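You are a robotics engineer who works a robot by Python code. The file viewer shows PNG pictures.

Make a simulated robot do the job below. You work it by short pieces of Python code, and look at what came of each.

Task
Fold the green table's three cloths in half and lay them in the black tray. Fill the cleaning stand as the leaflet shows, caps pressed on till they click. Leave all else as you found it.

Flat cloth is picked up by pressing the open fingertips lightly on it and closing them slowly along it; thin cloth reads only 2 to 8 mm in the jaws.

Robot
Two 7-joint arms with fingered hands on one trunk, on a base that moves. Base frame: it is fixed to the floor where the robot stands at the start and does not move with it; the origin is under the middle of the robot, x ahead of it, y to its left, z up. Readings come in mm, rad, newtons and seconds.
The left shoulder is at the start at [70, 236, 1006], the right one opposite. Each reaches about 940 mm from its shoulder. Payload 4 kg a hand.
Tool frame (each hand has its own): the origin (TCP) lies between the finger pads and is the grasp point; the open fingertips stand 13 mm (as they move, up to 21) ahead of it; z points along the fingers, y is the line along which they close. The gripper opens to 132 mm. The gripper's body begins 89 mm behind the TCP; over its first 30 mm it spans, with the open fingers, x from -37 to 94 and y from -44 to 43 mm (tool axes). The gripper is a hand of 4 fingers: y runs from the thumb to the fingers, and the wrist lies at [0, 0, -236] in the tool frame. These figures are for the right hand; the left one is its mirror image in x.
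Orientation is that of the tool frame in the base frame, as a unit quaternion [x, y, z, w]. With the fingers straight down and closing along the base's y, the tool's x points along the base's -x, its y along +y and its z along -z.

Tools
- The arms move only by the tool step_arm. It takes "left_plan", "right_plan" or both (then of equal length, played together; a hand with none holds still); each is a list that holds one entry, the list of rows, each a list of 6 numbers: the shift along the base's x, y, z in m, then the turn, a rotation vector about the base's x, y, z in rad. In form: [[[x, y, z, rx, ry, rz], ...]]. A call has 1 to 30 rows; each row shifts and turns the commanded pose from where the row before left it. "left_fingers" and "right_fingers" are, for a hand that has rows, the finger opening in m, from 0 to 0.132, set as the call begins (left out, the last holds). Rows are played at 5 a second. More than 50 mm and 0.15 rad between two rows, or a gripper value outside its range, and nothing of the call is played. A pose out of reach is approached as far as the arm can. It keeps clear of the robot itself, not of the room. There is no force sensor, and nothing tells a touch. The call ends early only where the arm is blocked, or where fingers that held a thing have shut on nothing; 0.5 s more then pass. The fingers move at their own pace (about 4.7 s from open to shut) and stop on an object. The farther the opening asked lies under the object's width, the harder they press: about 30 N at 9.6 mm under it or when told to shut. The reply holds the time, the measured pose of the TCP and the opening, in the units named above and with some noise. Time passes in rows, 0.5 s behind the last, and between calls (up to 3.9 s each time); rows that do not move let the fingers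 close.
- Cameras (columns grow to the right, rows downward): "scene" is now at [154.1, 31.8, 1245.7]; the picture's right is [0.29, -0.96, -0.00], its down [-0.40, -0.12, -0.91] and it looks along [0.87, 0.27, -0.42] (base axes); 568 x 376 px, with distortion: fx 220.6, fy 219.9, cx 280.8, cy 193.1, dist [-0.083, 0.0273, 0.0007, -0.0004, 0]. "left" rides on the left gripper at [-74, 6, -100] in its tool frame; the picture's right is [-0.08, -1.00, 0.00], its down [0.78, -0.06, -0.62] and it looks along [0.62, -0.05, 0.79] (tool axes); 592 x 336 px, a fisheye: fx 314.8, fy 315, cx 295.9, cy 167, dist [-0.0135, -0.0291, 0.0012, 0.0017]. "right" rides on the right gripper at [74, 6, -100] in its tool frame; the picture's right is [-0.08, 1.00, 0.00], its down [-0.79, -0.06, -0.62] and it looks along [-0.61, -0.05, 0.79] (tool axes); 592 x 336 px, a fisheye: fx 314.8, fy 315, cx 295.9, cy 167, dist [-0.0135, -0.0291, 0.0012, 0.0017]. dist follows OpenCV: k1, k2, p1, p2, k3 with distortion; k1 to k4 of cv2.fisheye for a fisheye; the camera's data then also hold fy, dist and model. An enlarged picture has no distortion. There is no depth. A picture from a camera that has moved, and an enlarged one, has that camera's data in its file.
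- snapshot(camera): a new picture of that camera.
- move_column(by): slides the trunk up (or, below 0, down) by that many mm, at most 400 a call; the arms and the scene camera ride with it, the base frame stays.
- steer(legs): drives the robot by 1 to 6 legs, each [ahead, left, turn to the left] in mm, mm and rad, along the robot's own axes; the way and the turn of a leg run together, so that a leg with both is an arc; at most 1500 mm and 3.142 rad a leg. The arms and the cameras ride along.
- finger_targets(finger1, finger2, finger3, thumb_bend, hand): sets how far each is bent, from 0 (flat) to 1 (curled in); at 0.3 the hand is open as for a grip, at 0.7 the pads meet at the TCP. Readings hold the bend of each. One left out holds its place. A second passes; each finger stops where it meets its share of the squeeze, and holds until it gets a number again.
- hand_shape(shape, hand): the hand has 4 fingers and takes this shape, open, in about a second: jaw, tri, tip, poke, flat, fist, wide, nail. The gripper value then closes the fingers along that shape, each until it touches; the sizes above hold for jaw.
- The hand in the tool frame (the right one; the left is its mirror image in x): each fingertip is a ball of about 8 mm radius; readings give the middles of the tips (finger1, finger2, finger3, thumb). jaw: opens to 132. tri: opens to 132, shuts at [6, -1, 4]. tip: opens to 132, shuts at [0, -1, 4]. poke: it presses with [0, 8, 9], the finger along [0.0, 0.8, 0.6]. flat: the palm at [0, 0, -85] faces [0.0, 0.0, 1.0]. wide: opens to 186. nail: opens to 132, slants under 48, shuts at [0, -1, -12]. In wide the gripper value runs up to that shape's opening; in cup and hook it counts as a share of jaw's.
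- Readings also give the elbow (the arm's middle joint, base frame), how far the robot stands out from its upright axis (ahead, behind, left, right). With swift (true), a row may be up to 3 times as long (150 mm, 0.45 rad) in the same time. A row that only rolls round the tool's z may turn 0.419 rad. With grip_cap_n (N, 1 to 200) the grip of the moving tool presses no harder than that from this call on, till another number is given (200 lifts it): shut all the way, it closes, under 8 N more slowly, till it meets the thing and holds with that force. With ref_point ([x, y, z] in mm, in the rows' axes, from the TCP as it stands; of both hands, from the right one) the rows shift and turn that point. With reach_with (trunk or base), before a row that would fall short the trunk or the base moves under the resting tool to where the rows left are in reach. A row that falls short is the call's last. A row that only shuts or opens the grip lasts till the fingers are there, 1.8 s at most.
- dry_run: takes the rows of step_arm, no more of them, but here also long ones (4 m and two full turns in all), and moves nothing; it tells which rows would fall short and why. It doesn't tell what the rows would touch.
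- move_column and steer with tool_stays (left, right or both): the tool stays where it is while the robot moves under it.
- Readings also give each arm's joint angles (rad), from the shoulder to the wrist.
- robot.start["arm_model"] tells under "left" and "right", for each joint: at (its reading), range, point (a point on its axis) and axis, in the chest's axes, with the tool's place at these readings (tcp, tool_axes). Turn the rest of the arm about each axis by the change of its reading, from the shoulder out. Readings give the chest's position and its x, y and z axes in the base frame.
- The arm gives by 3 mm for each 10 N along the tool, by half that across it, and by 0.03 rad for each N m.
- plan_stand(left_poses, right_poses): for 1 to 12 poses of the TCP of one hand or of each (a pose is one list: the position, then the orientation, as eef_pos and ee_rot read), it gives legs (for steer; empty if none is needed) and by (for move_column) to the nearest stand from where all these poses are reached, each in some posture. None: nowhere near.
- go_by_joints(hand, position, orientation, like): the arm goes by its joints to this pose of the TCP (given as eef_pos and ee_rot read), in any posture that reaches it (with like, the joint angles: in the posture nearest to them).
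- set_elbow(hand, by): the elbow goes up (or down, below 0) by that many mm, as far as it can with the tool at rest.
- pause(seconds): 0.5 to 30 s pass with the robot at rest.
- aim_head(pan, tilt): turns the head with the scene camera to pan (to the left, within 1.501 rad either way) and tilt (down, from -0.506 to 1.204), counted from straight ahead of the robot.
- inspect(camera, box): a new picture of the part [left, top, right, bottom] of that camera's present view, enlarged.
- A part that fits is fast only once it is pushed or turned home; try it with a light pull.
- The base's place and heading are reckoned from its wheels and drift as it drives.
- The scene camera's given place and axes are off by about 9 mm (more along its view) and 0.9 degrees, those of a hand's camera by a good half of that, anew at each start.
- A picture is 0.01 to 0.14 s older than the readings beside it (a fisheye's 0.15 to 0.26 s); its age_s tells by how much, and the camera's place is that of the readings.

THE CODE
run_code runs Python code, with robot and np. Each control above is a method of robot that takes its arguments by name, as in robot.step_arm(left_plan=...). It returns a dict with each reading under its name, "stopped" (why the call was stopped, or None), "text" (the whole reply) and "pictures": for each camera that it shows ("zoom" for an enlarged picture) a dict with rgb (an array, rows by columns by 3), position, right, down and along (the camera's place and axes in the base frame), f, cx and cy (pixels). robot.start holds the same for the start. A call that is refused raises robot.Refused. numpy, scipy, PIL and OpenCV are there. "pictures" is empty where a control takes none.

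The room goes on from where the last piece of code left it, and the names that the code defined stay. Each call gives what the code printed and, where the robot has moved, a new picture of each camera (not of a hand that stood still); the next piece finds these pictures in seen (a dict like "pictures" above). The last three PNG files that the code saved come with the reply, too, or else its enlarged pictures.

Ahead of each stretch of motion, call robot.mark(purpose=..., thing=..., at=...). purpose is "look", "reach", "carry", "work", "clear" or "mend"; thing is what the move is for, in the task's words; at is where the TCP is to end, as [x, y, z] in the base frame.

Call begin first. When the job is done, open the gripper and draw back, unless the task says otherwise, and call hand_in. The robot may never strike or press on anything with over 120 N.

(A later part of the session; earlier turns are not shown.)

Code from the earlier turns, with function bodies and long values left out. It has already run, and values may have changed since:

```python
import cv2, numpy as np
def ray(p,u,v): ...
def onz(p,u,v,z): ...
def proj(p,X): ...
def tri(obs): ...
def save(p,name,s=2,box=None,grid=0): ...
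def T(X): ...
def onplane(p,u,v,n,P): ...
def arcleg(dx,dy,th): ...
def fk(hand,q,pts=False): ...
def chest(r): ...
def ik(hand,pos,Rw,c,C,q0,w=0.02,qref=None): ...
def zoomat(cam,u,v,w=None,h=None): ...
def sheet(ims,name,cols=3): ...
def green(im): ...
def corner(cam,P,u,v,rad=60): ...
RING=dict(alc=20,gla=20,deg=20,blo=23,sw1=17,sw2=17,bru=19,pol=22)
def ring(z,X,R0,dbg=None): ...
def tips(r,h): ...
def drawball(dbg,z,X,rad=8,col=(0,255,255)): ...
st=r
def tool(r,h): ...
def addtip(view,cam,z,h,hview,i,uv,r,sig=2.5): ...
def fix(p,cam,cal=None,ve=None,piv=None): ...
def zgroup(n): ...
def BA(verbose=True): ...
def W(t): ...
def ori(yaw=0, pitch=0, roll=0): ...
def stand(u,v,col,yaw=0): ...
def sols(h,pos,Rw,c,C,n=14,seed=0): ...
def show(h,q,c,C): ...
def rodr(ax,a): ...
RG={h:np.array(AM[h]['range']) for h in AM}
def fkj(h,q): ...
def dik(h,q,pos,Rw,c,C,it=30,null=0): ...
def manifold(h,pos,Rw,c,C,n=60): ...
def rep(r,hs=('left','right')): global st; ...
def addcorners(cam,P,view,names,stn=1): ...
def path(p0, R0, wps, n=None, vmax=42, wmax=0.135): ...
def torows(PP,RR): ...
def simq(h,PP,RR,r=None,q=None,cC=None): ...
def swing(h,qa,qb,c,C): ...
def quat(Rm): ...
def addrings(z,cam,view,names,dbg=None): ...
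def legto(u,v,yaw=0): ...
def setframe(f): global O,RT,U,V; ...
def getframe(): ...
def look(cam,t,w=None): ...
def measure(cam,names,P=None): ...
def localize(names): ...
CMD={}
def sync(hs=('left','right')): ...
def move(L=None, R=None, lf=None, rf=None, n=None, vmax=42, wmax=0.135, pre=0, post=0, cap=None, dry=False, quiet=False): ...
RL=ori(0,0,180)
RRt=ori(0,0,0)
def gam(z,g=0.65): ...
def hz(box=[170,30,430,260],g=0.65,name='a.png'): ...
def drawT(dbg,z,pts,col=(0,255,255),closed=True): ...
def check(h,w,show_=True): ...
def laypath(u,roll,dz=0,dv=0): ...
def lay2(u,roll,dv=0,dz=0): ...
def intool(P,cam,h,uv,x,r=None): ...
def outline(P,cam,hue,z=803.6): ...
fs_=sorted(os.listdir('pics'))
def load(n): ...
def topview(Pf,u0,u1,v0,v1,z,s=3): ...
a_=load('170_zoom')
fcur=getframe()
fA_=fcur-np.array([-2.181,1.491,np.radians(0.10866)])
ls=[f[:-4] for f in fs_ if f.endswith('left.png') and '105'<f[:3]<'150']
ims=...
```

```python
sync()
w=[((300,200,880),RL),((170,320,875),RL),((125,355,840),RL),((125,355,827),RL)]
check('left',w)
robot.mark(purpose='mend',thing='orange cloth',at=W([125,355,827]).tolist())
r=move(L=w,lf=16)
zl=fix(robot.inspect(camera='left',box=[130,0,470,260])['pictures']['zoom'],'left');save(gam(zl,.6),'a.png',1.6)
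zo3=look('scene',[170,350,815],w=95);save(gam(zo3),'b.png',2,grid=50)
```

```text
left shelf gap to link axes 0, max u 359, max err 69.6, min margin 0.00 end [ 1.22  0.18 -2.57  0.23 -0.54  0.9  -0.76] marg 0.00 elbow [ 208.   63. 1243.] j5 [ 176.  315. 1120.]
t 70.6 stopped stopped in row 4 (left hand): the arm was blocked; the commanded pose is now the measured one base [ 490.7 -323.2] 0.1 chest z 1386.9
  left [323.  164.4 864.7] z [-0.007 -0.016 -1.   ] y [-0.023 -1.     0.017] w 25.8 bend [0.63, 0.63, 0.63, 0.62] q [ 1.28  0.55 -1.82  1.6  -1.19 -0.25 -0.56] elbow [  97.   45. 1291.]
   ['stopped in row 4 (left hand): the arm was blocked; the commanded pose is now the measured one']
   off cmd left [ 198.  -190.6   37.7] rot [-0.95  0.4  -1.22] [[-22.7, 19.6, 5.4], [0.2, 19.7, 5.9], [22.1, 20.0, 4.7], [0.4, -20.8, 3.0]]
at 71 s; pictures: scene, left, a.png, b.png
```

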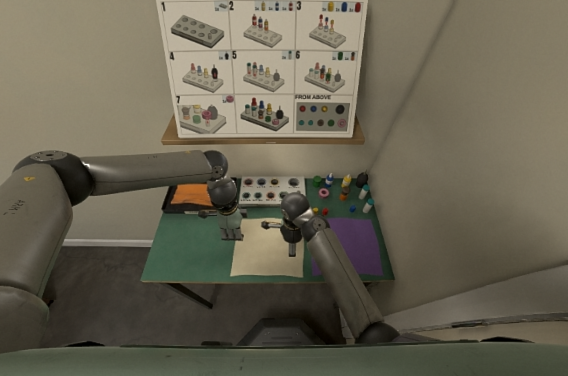

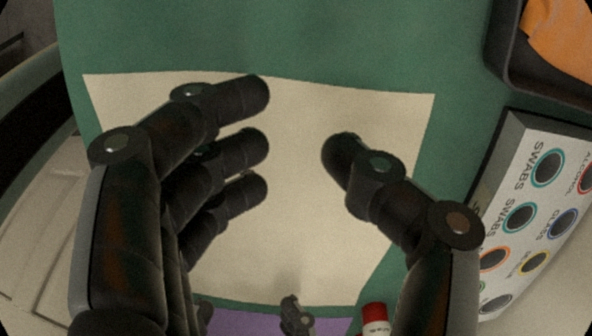

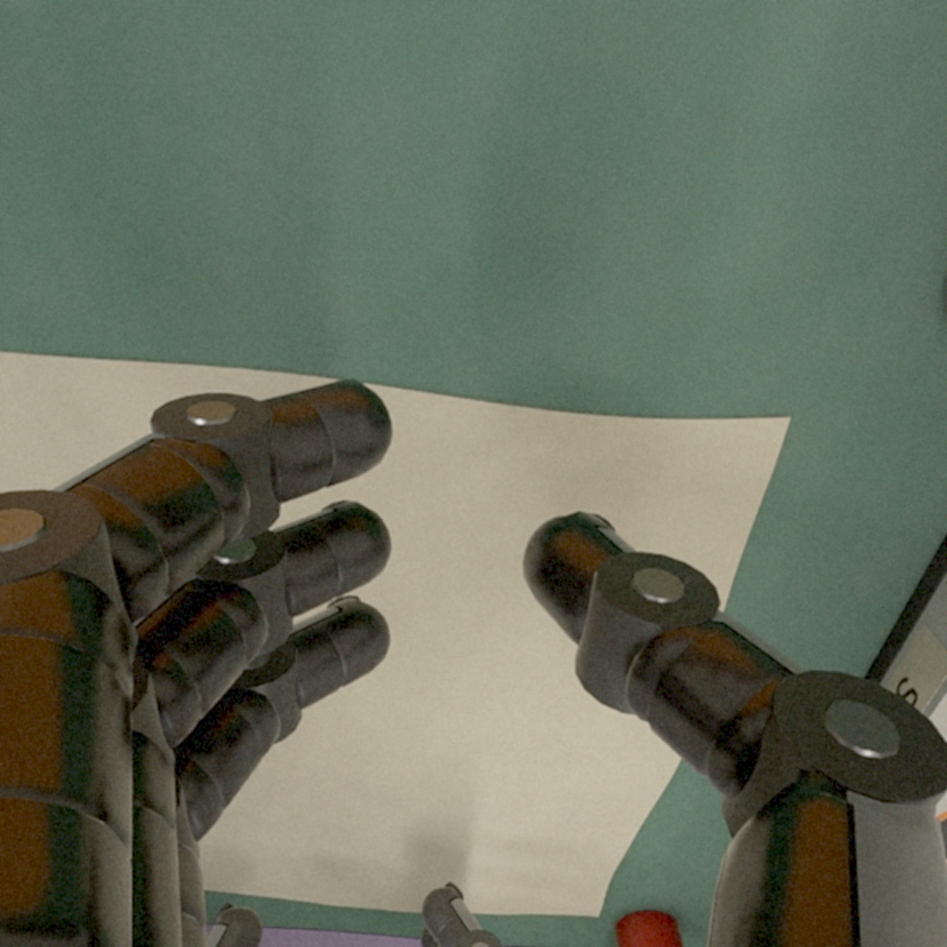

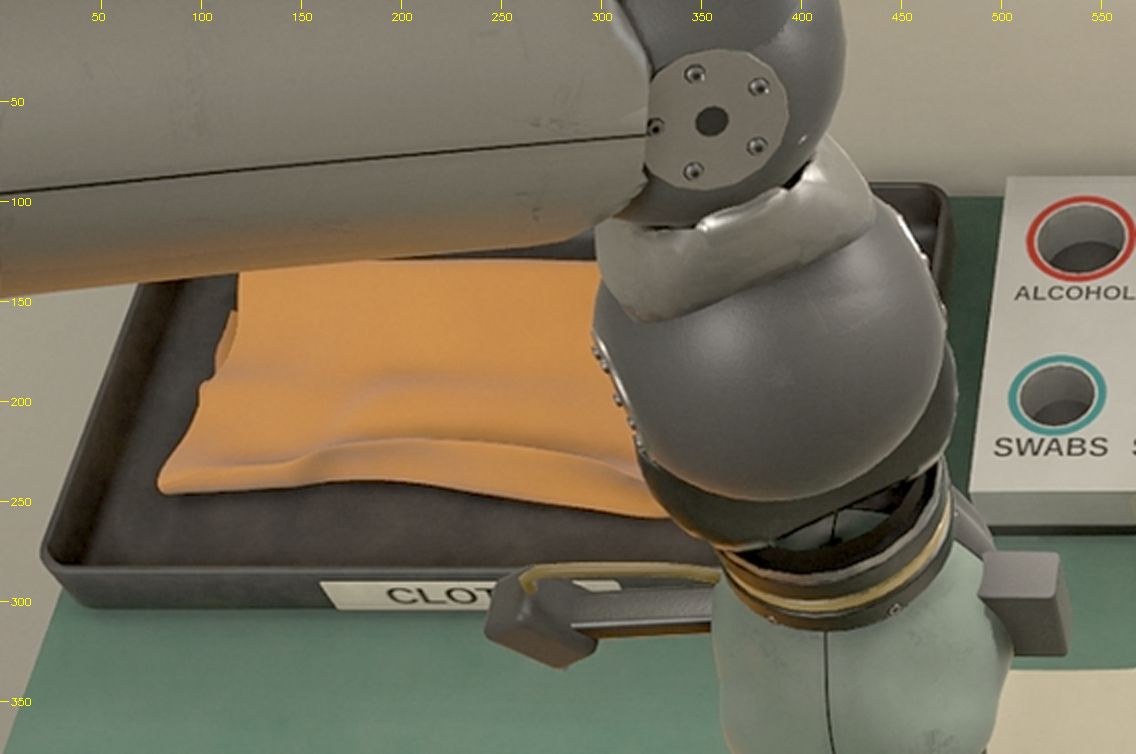

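```python
old=load('179_scene');new=seen['scene']
d=np.abs(cv2.GaussianBlur(old['rgb'],(0,0),1).astype(int)-cv2.GaussianBlur(new['rgb'],(0,0),1).astype(int)).max(2)
print('leaflet shift',cv2.phaseCorrelate(old['rgb'][5:130,165:360,1].astype(np.float32),new['rgb'][5:130,165:360,1].astype(np.float32)),'stand/items',cv2.phaseCorrelate(old['rgb'][165:225,305:385,1].astype(np.float32),new['rgb'][165:225,305:385,1].astype(np.float32)))
SH0=np.array([188,230,1190]);SH1=np.array([690,460,1560]);WALL=878
def check(h,w,verbose=True,start=None,q=None,cC=None):
    PP,RR=path(*(start or CMD[h]),[(W(t),Rm) for t,Rm in w],vmax=20,wmax=.08);c,C=cC or chest(st);out=simq(h,PP,RR,q=q,cC=(c,C));worst=1e9;wall=0;lo,hi=RG[h].T
    for (q,e),p in zip(out,PP):
        P=np.array([T(C@x+c) for x in fkj(h,q)[2]]);pts=np.r_[np.linspace(P[3],P[4],8),np.linspace(P[4],P[5],3),P[6:7]]
        worst=min(worst,np.linalg.norm(np.maximum(0,np.maximum(SH0-pts,pts-SH1)),axis=1).min());wall=max(wall,pts[:,0].max())
    q,e=out[-1];err=max(e for q,e in out);mg=min(np.minimum(q-lo,hi-q).min() for q,e in out);ok=worst>64 and WALL-wall>62 and err<2
    if verbose or not ok: print(h,'OK' if ok else 'BAD','shelf gap %.0f, wall gap %.0f, err %.1f, margin %.2f'%(worst,WALL-wall,err,mg),'end',show(h,q,c,C))
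    return ok
_move=move
def move(L=None,R=None,force=False,**k):
    for h,w in (('left',L),('right',R)):
        if w is not None and not k.get('dry') and not force: assert check(h,w,False),'clearance check failed'
    r=_move(L=L,R=R,**k)
    if r and r['stopped']: sync([h for h,w in (('left',L),('right',R)) if w is not None])
    return r
sync()
RS=ori(0,18,180)
w=[((220,150,868),ori(0,12,180)),((130,230,862),RS),((120,320,852),RS),((120,361,838),RS),((120,361,829),RS)]
check('left',w);move(L=w,dry=True)
```

```text
leaflet shift ((0.27306903402782723, 0.6099086103251565), 0.9865375009155274) stand/items ((0.0673073699474287, 0.04651246462221792), 0.9704561642805736)
left BAD shelf gap 46, wall gap 553, err 0.1, margin 0.28 end [ 1.23  0.62 -1.87  0.91 -0.71 -0.04 -1.21] marg 0.69 elbow [  75.   29. 1277.] j5 [ 117.  265. 1129.]
11 rows every row is in reach
left fingertips at the last pose, as now bent (base frame): [[592.0, 394.0, 819.0], [615.0, 391.0, 820.0], [638.0, 388.0, 820.0], [619.0, 423.0, 833.0]]
at 71 s; pictures: scene
```

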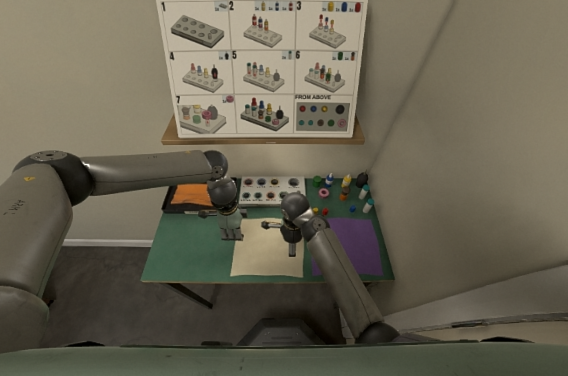

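```python
rep(st); print(T(CMD['left'][0]))
def gaps(h,w):
    PP,RR=path(*CMD[h],[(W(t),Rm) for t,Rm in w],vmax=20,wmax=.08);c,C=chest(st);g=[]
    for q,e in simq(h,PP,RR):
        P=np.array([T(C@x+c) for x in fkj(h,q)[2]]);pts=np.r_[np.linspace(P[3],P[4],8),np.linspace(P[4],P[5],3),P[6:7]]
        g.append(np.linalg.norm(np.maximum(0,np.maximum(SH0-pts,pts-SH1)),axis=1).min())
    return np.round(g)
w=[((280,152,862),ori(0,7,180)),((200,165,860),ori(0,14,180)),((125,240,858),RS),((120,320,852),RS),((120,361,838),RS),((120,361,829),RS)]
print(gaps('left',w))
```

```text
t 70.6 stopped stopped in row 4 (left hand): the arm was blocked; the commanded pose is now the measured one base [ 490.7 -323.2] 0.1 chest z 1386.9
  left [323.  164.4 864.7] z [-0.007 -0.016 -1.   ] y [-0.023 -1.     0.017] w 25.8 bend [0.63, 0.63, 0.63, 0.62] q [ 1.28  0.55 -1.82  1.6  -1.19 -0.25 -0.56] elbow [  97.   45. 1291.]
  right [516.9 126.3 845. ] z [-0.004  0.002 -1.   ] y [0.007 1.    0.002] w 59.8 bend [0.52, 0.52, 0.52, 0.52] q [ 0.08 -0.1  -0.4   1.65 -0.31 -1.76  0.71] elbow [ 677. -196. 1046.]
   ['stopped in row 4 (left hand): the arm was blocked; the commanded pose is now the measured one']
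[323.014 164.424 864.7  ]
[ 46.  58.  77.  93. 102. 108. 114. 119. 121. 122. 123. 123. 120. 112. 102.  94.  89.  87.  85.  85.  87.]
at 71 s; pictures: none, as the robot has not moved
```

```python
robot.mark(purpose='mend',thing='orange cloth',at=W([120,361,831]).tolist())
w[-1]=((120,361,832),RS)
r=move(L=w,lf=20,force=True)
zl=fix(robot.inspect(camera='left',box=[130,0,470,260])['pictures']['zoom'],'left');save(gam(zl,.6),'a.png',1.6)
zo3=look('scene',[170,350,815],w=95);save(gam(zo3),'b.png',2,grid=50)
```

```text
t 74.3 stopped None base [ 491.1 -323.4] 0.1 chest z 1385.7
  left [122.2 359.2 832. ] z [ 0.001  0.305 -0.952] y [-0.001 -0.952 -0.305] w 19.3 bend [0.64, 0.64, 0.64, 0.64] q [ 1.23  0.65 -1.84  0.96 -0.73 -0.07 -1.22] elbow [  68.   24. 1279.]
   off cmd left [ 2.2 -1.8  0. ] rot [-0.24 -0.04 -0.05] [[-22.8, 18.2, 5.4], [0.6, 17.9, 4.9], [23.5, 17.9, 5.2], [-0.3, -18.5, 4.2]]
at 74 s; pictures: scene, left, a.png, b.png
```

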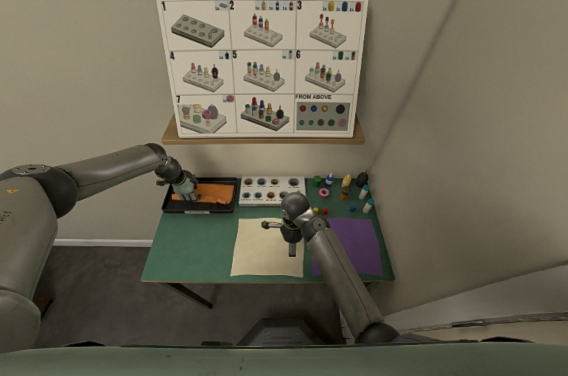

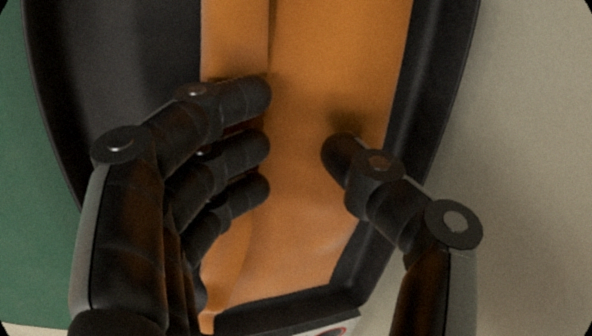

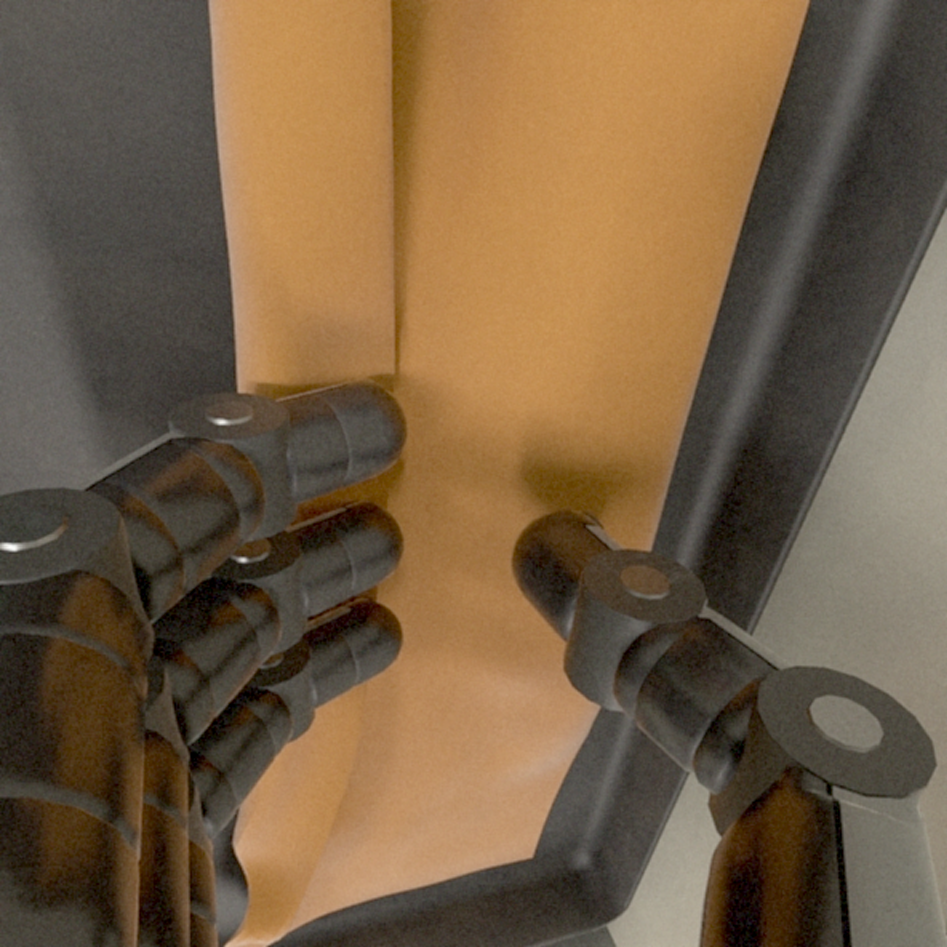

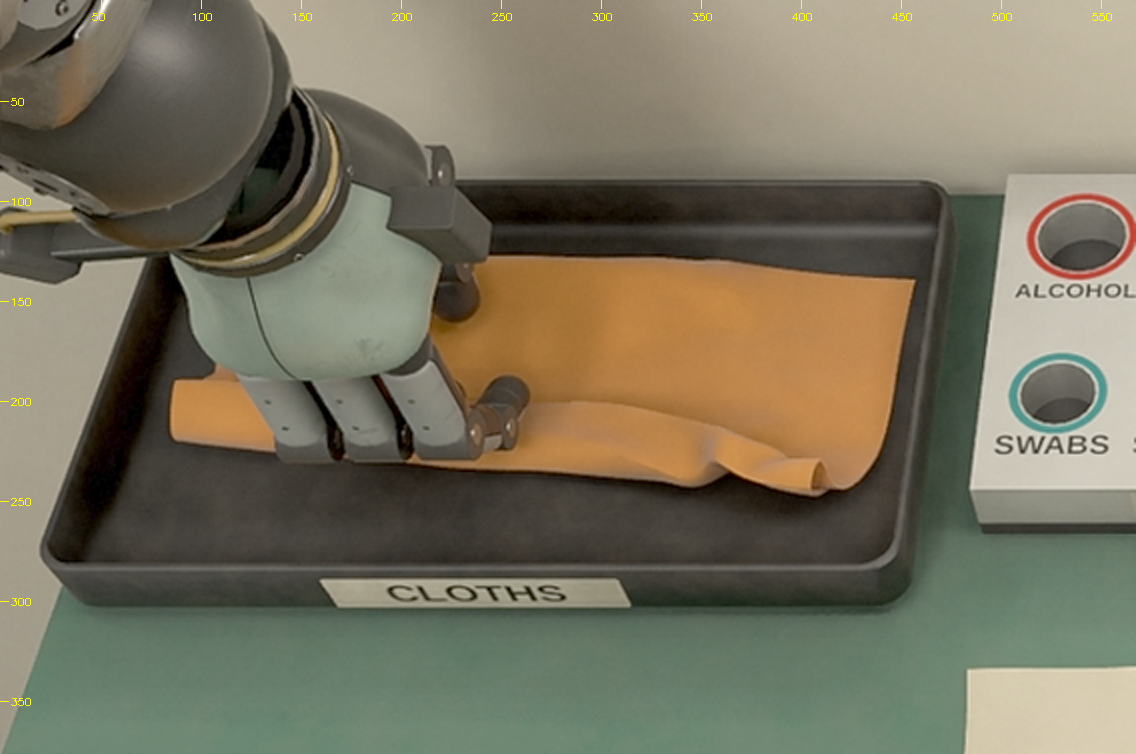

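```python
robot.mark(purpose='mend',thing='orange cloth',at=W([120,382,826]).tolist())
r=move(L=[((120,363,843),RS),((120,381,843),RS),((120,382,826),RS)],vmax=14)
zl=fix(robot.inspect(camera='left',box=[130,0,470,260])['pictures']['zoom'],'left');save(gam(zl,.6),'a.png',1.4)
zo3=look('scene',[170,350,815],w=95);save(gam(zo3),'b.png',2,grid=50)
```

```text
t 75.8 stopped None base [ 491.1 -323.4] 0.1 chest z 1385.8
  left [122.3 381.  826.6] z [ 0.003  0.303 -0.953] y [-0.    -0.953 -0.303] w 19.5 bend [0.64, 0.64, 0.64, 0.64] q [ 1.22  0.55 -1.85  0.77 -0.73  0.01 -1.26] elbow [  97.   38. 1270.]
   off cmd left [ 2.3 -1.   0.6] rot [-0.35 -0.16 -0.07] [[-22.8, 18.2, 5.4], [0.6, 17.9, 4.9], [23.5, 17.9, 5.2], [-0.3, -18.5, 4.2]]
at 76 s; pictures: scene, left, a.png, b.png
```

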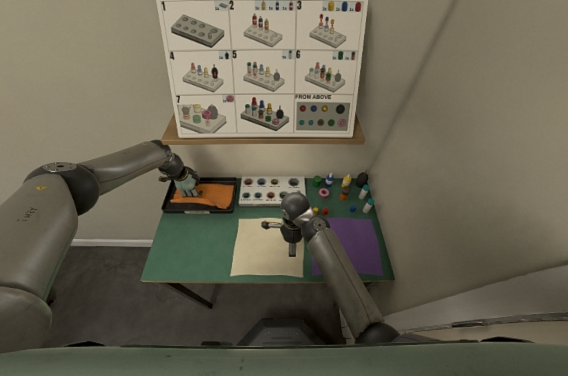

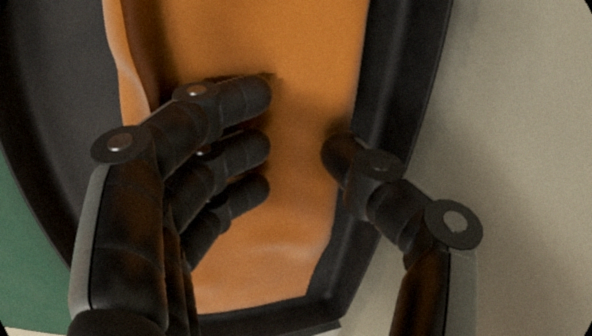

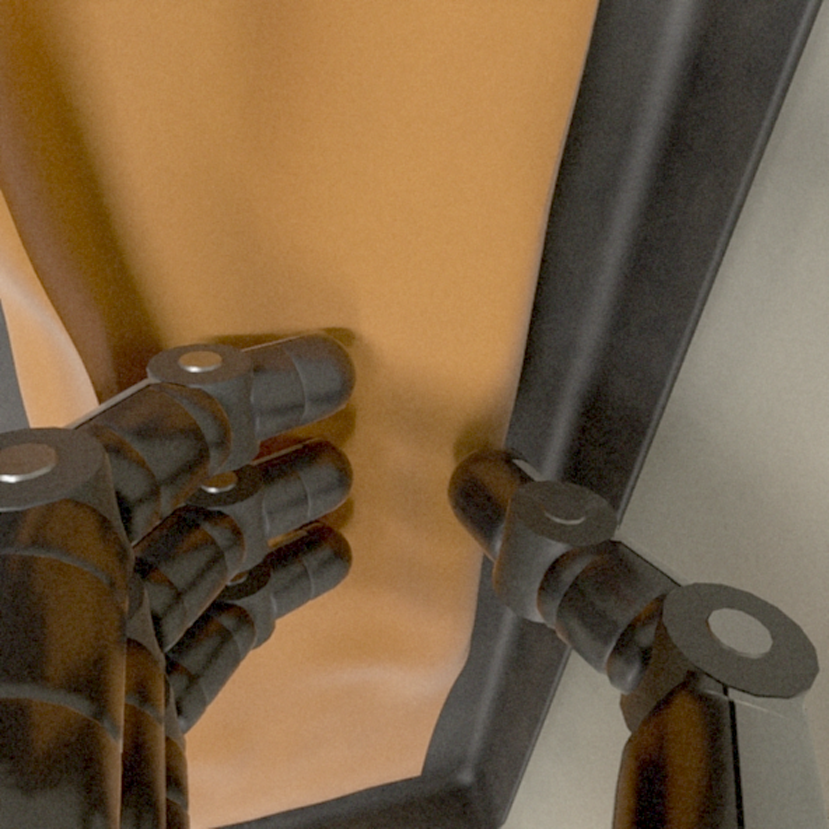

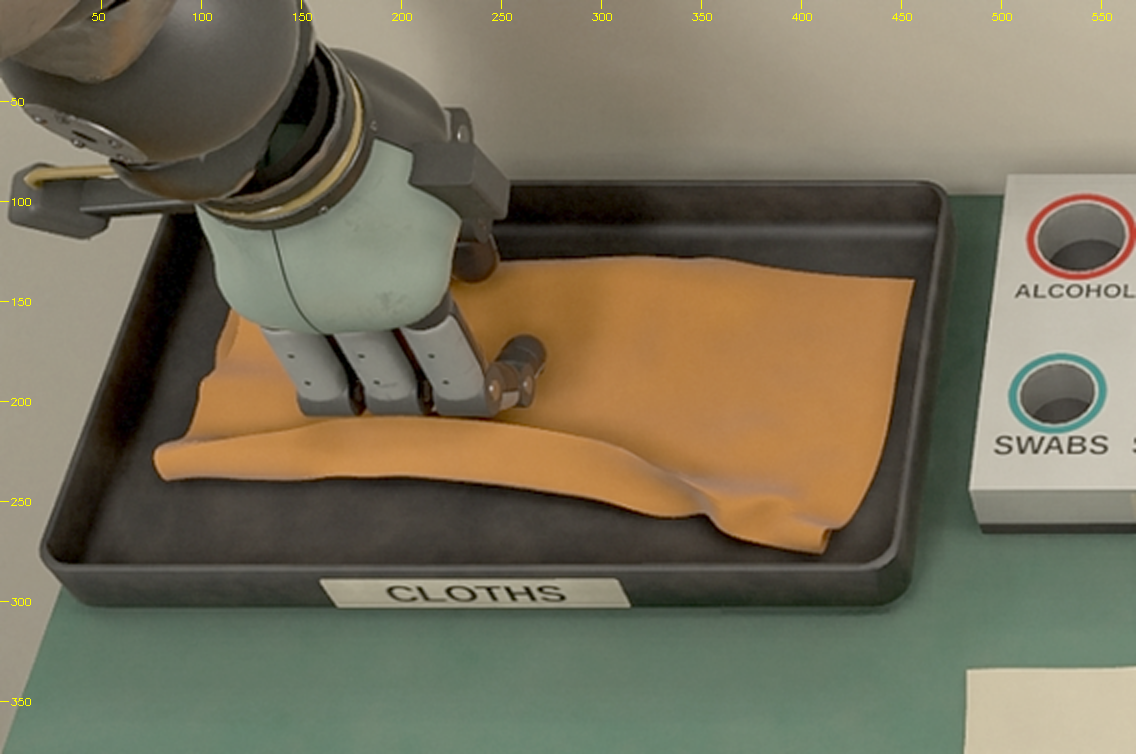

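```python
robot.mark(purpose='mend',thing='orange cloth',at=W([120,357,825]).tolist())
r=move(L=[((120,381,825),RS),((120,357,825),RS)],vmax=7)
zl=fix(robot.inspect(camera='left',box=[130,0,470,260])['pictures']['zoom'],'left');save(gam(zl,.6),'a.png',1.4)
zo3=look('scene',[170,350,815],w=95);save(gam(zo3),'b.png',2,grid=50)
```

```text
t 77.2 stopped None base [ 491.1 -323.4] 0.1 chest z 1385.7
  left [122.  355.8 826.2] z [ 0.001  0.305 -0.952] y [ 0.001 -0.952 -0.305] w 19.5 bend [0.64, 0.64, 0.64, 0.64] q [ 1.22  0.65 -1.83  0.96 -0.72 -0.08 -1.22] elbow [  68.   22. 1276.]
   off cmd left [ 2.  -1.2  1.2] rot [-0.24 -0.06  0.06] [[-22.8, 18.2, 5.4], [0.6, 17.9, 4.9], [23.5, 17.9, 5.2], [-0.3, -18.5, 4.2]]
at 77 s; pictures: scene, left, a.png, b.png
```

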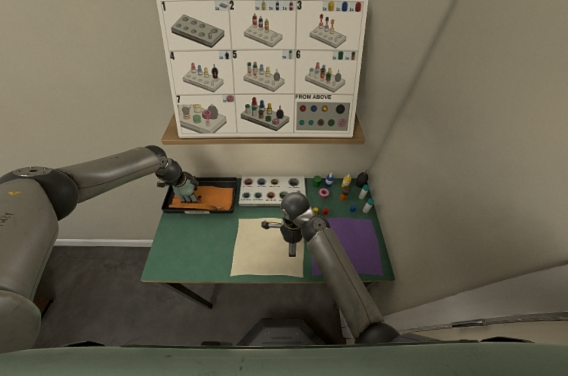

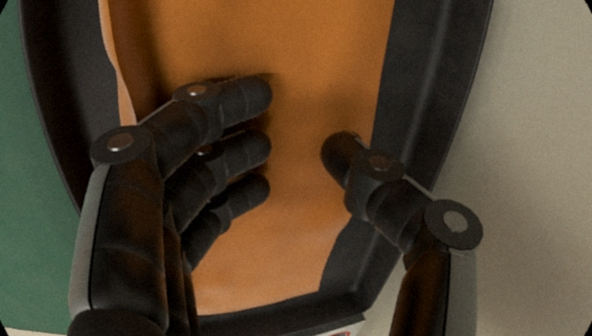

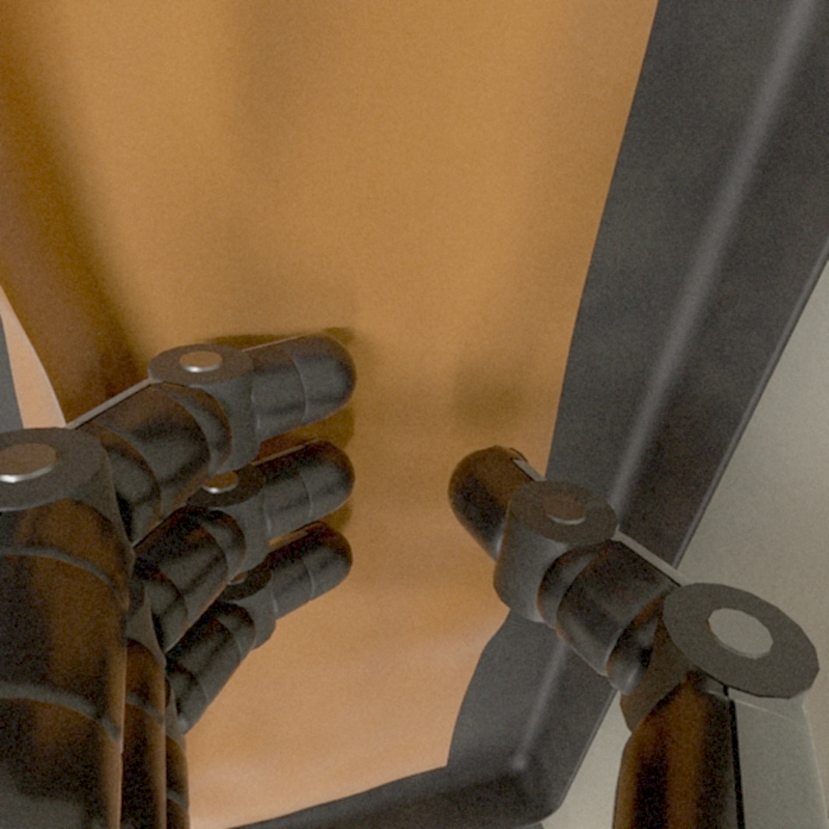

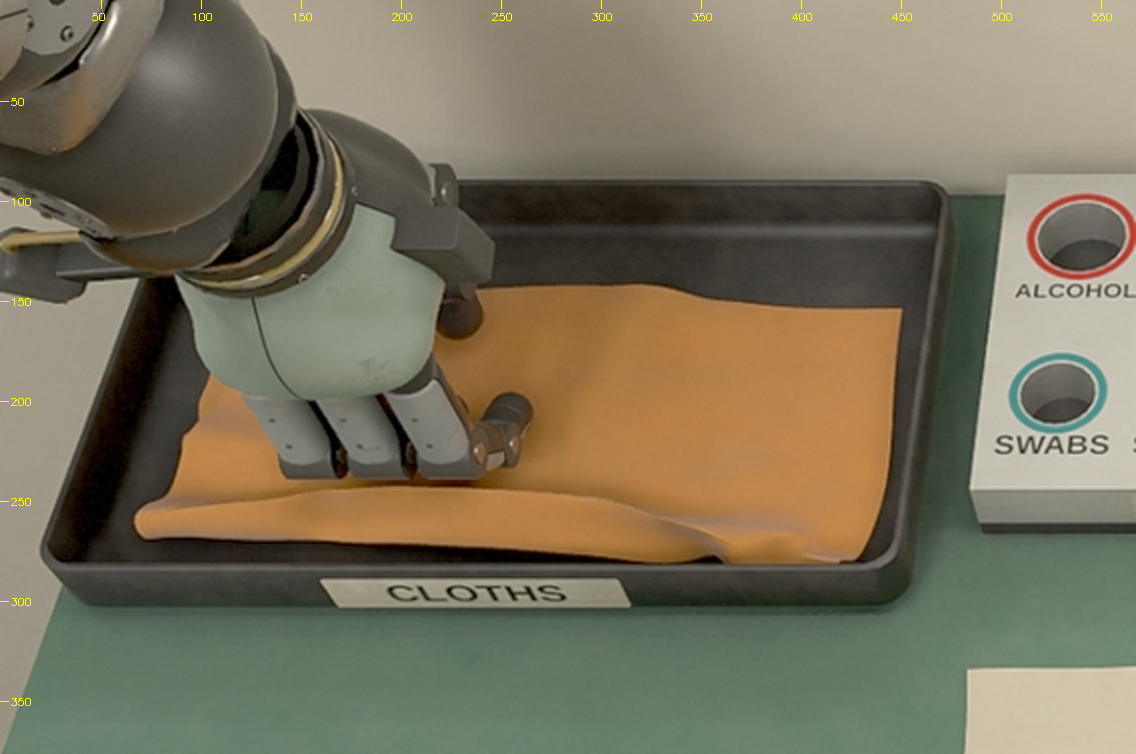

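```python
zb=fix(robot.inspect(camera='scene',box=[170,270,370,360])['pictures']['zoom'],'scene');save(gam(zb,.5),'a.png',2,grid=50)
zo3=look('scene',[170,350,815],w=95)
print('far edge',[T(onz(zo3,*p,811)).round() for p in [(250,143),(325,142),(360,150),(400,154),(450,154)]])
for b in [(190,-320,380),(190,-300,380),(190,-300,320),(170,-300,300),(170,-320,280)]:
    c,C=stand(*b);print(b)
    for h,t,o,q in (('left',(58,374,822),RL,[1.22,.5,-1.83,1.3,-.8,-.2,-.8]),('right',(220,371,822),RRt,[.4,.07,-.64,1.4,-.22,-1.5,.87])):
        q,e=dik(h,q,W(t),o,c,C,80);print('  ',h,round(e,1),show(h,q,c,C))
```

```text
far edge [array([126., 401., 811.]), array([182., 402., 811.]), array([209., 394., 811.]), array([239., 390., 811.]), array([277., 390., 811.])]
(190, -320, 380)
   left 209.6 [ 1.24 -0.15 -2.57  0.21 -0.24  1.02 -0.09] marg 0.00 elbow [  25.   66. 1252.] j5 [  82.  319. 1142.]
   right 30.1 [ 1.06 -0.29 -0.15  0.03  0.   -1.12  0.32] marg 0.00 elbow [ 321.   56. 1252.] j5 [ 243.  281. 1103.]
(190, -300, 380)
   left 73.8 [ 1.23 -0.16 -2.57  0.28 -0.66  0.81 -0.51] marg 0.00 elbow [  27.   84. 1250.] j5 [  96.  326. 1123.]
   right 7.5 [ 1.05 -0.29 -0.16  0.03 -0.   -1.11  0.34] marg 0.00 elbow [ 321.   74. 1250.] j5 [ 243.  299. 1098.]
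(190, -300, 320)
   left 0.0 [ 1.3  -0.13 -2.2   0.24 -1.13  0.48 -1.01] marg 0.21 elbow [  24.   96. 1220.] j5 [  89.  355. 1128.]
   right 0.0 [ 0.83 -0.21 -0.23  0.62 -0.29 -1.47  0.6 ] marg 0.19 elbow [ 346.   43. 1123.] j5 [ 264.  306. 1066.]
(170, -300, 300)
   left 0.0 [ 1.34 -0.13 -2.11  0.27 -1.19  0.41 -1.02] marg 0.24 elbow [   9.   99. 1214.] j5 [  85.  358. 1130.]
   right 0.0 [ 0.79 -0.19 -0.18  0.76 -0.32 -1.57  0.59] marg 0.21 elbow [ 336.   35. 1089.] j5 [ 263.  306. 1058.]
(170, -320, 280)
   left 0.0 [ 1.41 -0.17 -2.49  0.34 -1.    0.74 -0.76] marg 0.08 elbow [  12.   82. 1208.] j5 [  95.  336. 1116.]
   right 0.1 [ 0.89 -0.2  -0.17  0.65 -0.31 -1.55  0.57] marg 0.20 elbow [ 333.   34. 1097.] j5 [ 262.  305. 1060.]
at 77 s; pictures: a.png
```

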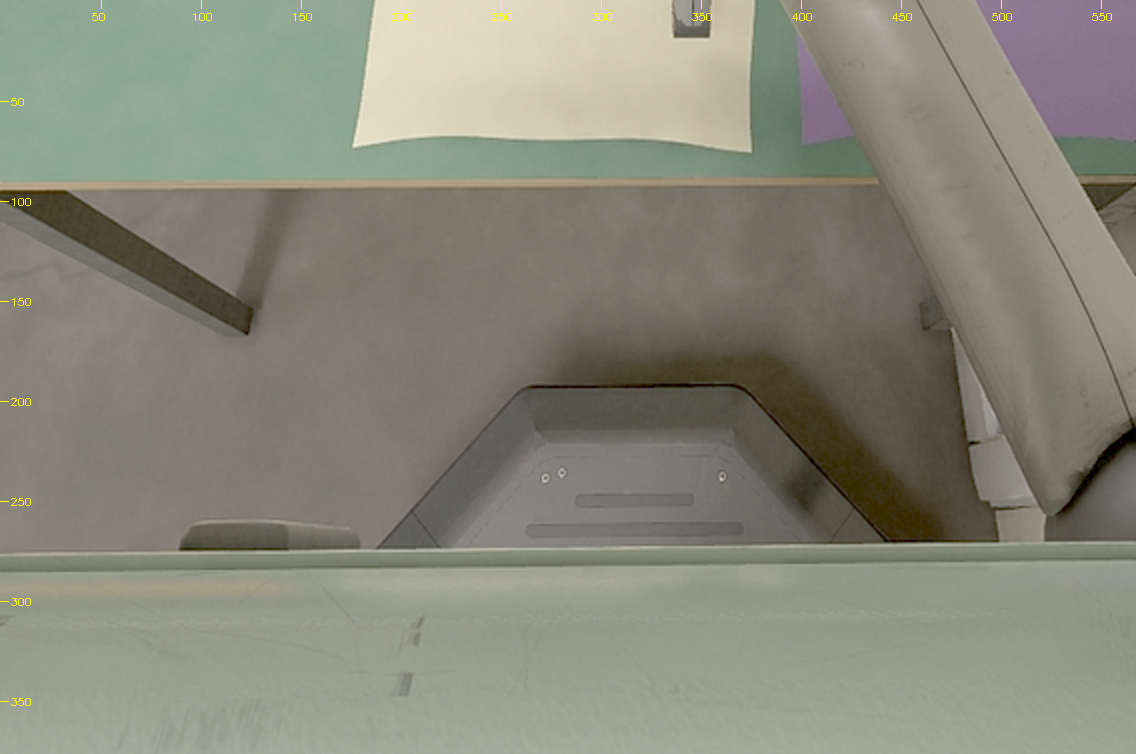

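```python
print('leg foot',T(onz(zb,122,165,0)).round(),T(onz(zb,114,165,0)).round(),'nose',[T(onz(zb,*p,z)).round() for z in (100,250) for p in [(262,192),(370,191),(190,272)]])
for b in [(185,-275,380),(185,-275,340),(185,-275,310),(170,-270,330)]:
    c,C=stand(*b);print(b)
    for h,t,o,q in (('left',(53,369,820),RL,[1.22,.5,-1.83,1.3,-.8,-.2,-.8]),('right',(209,361,820),RRt,[.4,.07,-.64,1.4,-.22,-1.5,.87]),('left',(53,130,815),RL,[1.22,.5,-1.83,1.3,-.8,-.2,-.8]),('right',(209,130,815),RRt,[.4,.07,-.64,1.4,-.22,-1.5,.87]),('right',(209,20,975),ori(0,35,0),[.4,.07,-.64,1.4,-.22,-1.5,.87])):
        q,e=dik(h,q,W(t),o,c,C,80);print('  ',h,t,round(e,1),show(h,q,c,C))
```

```text
leg foot [31. 24.  0.] [13. 25.  0.] nose [array([369., -42., 100.]), array([601., -42., 100.]), array([ 231., -181.,  100.]), array([380., -56., 250.]), array([588., -56., 250.]), array([ 256., -181.,  250.])]
(185, -275, 380)
   left (53, 369, 820) 0.0 [ 1.21 -0.05 -2.02  0.36 -1.07  0.25 -1.02] marg 0.32 elbow [  -5.  116. 1254.] j5 [  70.  359. 1132.]
   right (209, 361, 820) 0.0 [ 0.73 -0.2  -0.3   0.63 -0.28 -1.38  0.63] marg 0.20 elbow [ 343.   44. 1154.] j5 [ 254.  299. 1072.]
   left (53, 130, 815) 0.0 [ 1.15  0.53 -1.88  1.73 -1.1  -0.43 -0.42] marg 0.37 elbow [-198.   81. 1252.] j5 [  40.  160. 1123.]
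   right (209, 130, 815) 0.0 [-0.   -0.04 -0.47  1.67 -0.33 -1.7   0.8 ] marg 0.31 elbow [ 392. -176. 1040.] j5 [ 265.   76. 1042.]
   right (209, 20, 975) 0.0 [ 0.47  0.48 -1.54  2.39 -0.37 -1.93  1.89] marg 0.07 elbow [ 553.  -57. 1098.] j5 [ 278.  -81. 1159.]
(185, -275, 340)
   left (53, 369, 820) 0.0 [ 1.31  0.09 -1.92  0.64 -1.14  0.13 -0.95] marg 0.33 elbow [ -51.  130. 1247.] j5 [  61.  363. 1134.]
   right (209, 361, 820) 0.0 [ 0.68 -0.2  -0.26  0.82 -0.31 -1.53  0.64] marg 0.20 elbow [ 344.   34. 1103.] j5 [ 256.  298. 1060.]
   left (53, 130, 815) 0.0 [ 1.22  0.55 -1.85  1.83 -1.19 -0.4  -0.33] marg 0.28 elbow [-207.   86. 1232.] j5 [  43.  159. 1124.]
   right (209, 130, 815) 0.0 [-0.01 -0.08 -0.44  1.77 -0.34 -1.81  0.77] marg 0.20 elbow [ 380. -179. 1001.] j5 [ 262.   75. 1033.]
   right (209, 20, 975) 11.1 [ 0.38  0.44 -1.41  2.47 -0.36 -2.01  1.75] marg 0.00 elbow [ 540.  -77. 1044.] j5 [ 278.  -85. 1147.]
(185, -275, 310)
   left (53, 369, 820) 0.0 [ 1.36  0.14 -1.88  0.76 -1.19  0.1  -0.9 ] marg 0.28 elbow [ -70.  135. 1236.] j5 [  59.  364. 1134.]
   right (209, 361, 820) 0.0 [ 0.67 -0.21 -0.23  0.92 -0.33 -1.62  0.64] marg 0.19 elbow [ 342.   30. 1070.] j5 [ 256.  298. 1053.]
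   left (53, 130, 815) 0.0 [ 1.26  0.57 -1.82  1.9  -1.25 -0.37 -0.27] marg 0.21 elbow [-212.   89. 1218.] j5 [  45.  157. 1124.]
   right (209, 130, 815) 0.0 [-0.01 -0.11 -0.43  1.84 -0.33 -1.89  0.75] marg 0.11 elbow [ 370. -178.  972.] j5 [ 260.   75. 1027.]
   right (209, 20, 975) 40.5 [ 0.35  0.39 -1.36  2.51 -0.33 -2.01  1.65] marg 0.00 elbow [ 524.  -82. 1006.] j5 [ 274.  -86. 1135.]
(170, -270, 330)
   left (53, 369, 820) 0.0 [ 1.32  0.1  -1.89  0.71 -1.16  0.09 -0.9 ] marg 0.31 elbow [ -68.  137. 1243.] j5 [  59.  364. 1134.]
   right (209, 361, 820) 0.0 [ 0.64 -0.18 -0.23  0.92 -0.34 -1.59  0.63] marg 0.22 elbow [ 336.   29. 1082.] j5 [ 255.  298. 1055.]
   left (53, 130, 815) 0.0 [ 1.22  0.52 -1.83  1.85 -1.23 -0.4  -0.28] marg 0.24 elbow [-211.   96. 1223.] j5 [  45.  160. 1124.]
   right (209, 130, 815) 0.0 [-0.04 -0.08 -0.41  1.83 -0.34 -1.84  0.74] marg 0.17 elbow [ 367. -184.  990.] j5 [ 260.   74. 1031.]
   right (209, 20, 975) 14.4 [ 0.33  0.47 -1.36  2.51 -0.4  -2.01  1.74] marg 0.00 elbow [ 535.  -87. 1032.] j5 [ 276.  -83. 1142.]
at 77 s; pictures: none, as the robot has not moved
```

```python
robot.mark(purpose='mend',thing='orange cloth',at=W([53,369,835]).tolist())
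r=move(L=[((118,360,842),RS),((85,362,856),RS)],lf=40,quiet=True)
r=robot.steer(legs=[legto(175,-272)],tool_stays='left');rep(r);sync()
d_=localize(list(RING)+['w_nl','w_nr','p_fl','p_fr','p_nr','p_nl']);rep(st)
zo3=look('scene',[150,350,815],w=95);save(gam(zo3),'b.png',2,grid=50)
```

```text
t 78.4 stopped None base [ 491.1 -323.4] 0.1 chest z 1385.4
  left [ 86.4 360.5 857.2] z [ 0.003  0.305 -0.952] y [-0.    -0.952 -0.305] w 39.7 bend [0.58, 0.58, 0.58, 0.58] q [ 1.29  0.71 -1.88  0.98 -0.74 -0.02 -1.24] elbow [  50.   18. 1298.]
   off cmd left [ 1.4 -1.5  1.2] rot [-0.24 -0.16 -0.07] 
t 85.5 stopped None base [ 172.1 -271.5] 0.1 chest z 1386.0
  left [ 80.8 359.1 857.6] z [-0.002  0.305 -0.952] y [ 0.003 -0.952 -0.305] w 39.7 bend [0.58, 0.58, 0.58, 0.58] q [ 1.24  0.3  -1.77  1.23 -0.98 -0.44 -0.72] elbow [-141.  119. 1269.]
  right [197.5 177.2 845.1] z [-0.004  0.004 -1.   ] y [0.001 1.    0.004] w 59.8 bend [0.52, 0.52, 0.52, 0.52] q [ 0.08 -0.1  -0.4   1.65 -0.31 -1.76  0.71] elbow [ 359. -144. 1045.]
frame change [-1.255 -1.453] 0.13684236440507863 {'alc': [0.6, -0.3], 'gla': [0.4, -0.4], 'deg': [0.1, -0.3], 'blo': [-0.3, -0.5], 'sw1': [0.6, -0.1], 'sw2': [0.3, -0.2], 'bru': [0.1, -0.2], 'pol': [-0.1, -0.2], 'w_nl': [0.5, 1.0], 'w_nr': [-0.3, 0.5], 'p_fl': [-0.5, -0.2], 'p_fr': [-1.6, -0.1], 'p_nr': [-1.0, 0.7], 'p_nl': [0.4, 1.0]}
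t 85.5 stopped None base [ 172.5 -270.4] -0.1 chest z 1386.0
  left [ 82.7 360.5 857.6] z [-0.001  0.305 -0.952] y [ 0.001 -0.952 -0.305] w 39.7 bend [0.58, 0.58, 0.58, 0.58] q [ 1.24  0.3  -1.77  1.23 -0.98 -0.44 -0.72] elbow [-140.  121. 1269.]
  right [199.  178.4 845.1] z [-0.004  0.004 -1.   ] y [0.004 1.    0.004] w 59.8 bend [0.52, 0.52, 0.52, 0.52] q [ 0.08 -0.1  -0.4   1.65 -0.31 -1.76  0.71] elbow [ 359. -143. 1045.]
at 85 s; pictures: scene, right, left, b.png
```

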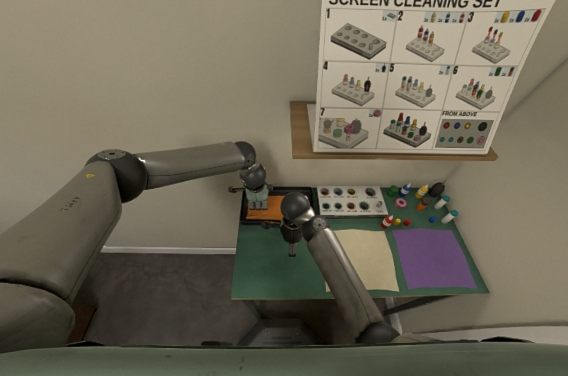

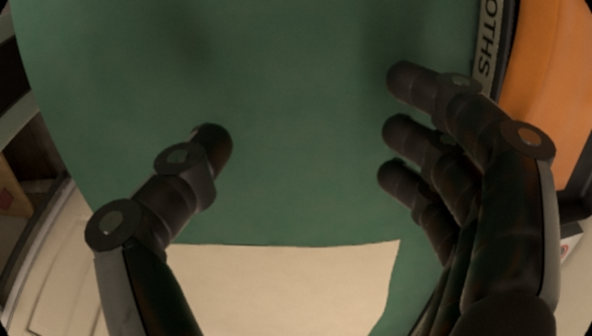

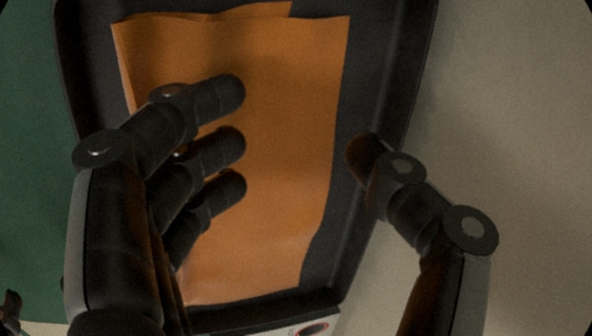

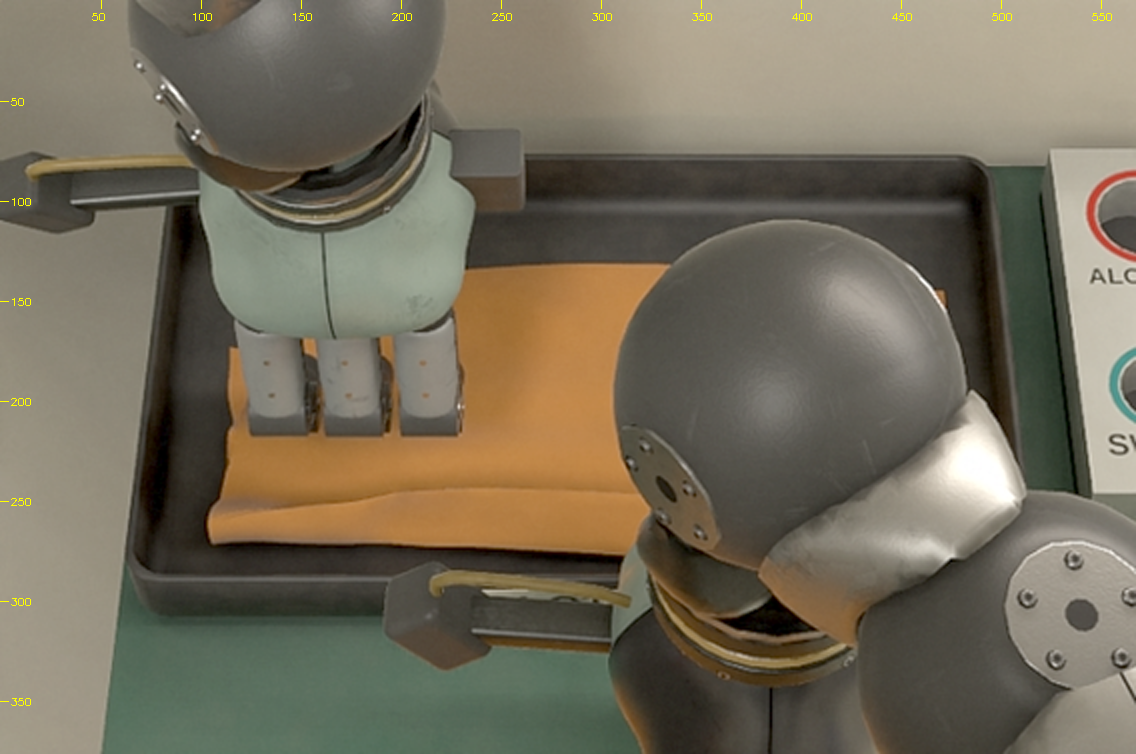

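```python
zl=fix(robot.inspect(camera='left',box=[100,0,370,120])['pictures']['zoom'],'left');save(gam(zl,.6),'a.png',2,grid=50)
save(topview(fix(seen['left'],'left'),0,300,260,450,809),'b.png',1.3)
print([T(onz(zo3,*p,808)).round() for p in [(114,174),(235,134),(330,131),(472,145),(105,268)]])
```

```text
[array([ 28., 369., 808.]), array([111., 402., 808.]), array([178., 405., 808.]), array([278., 392., 808.]), array([ 28., 295., 808.])]
at 85 s; pictures: a.png, b.png
```

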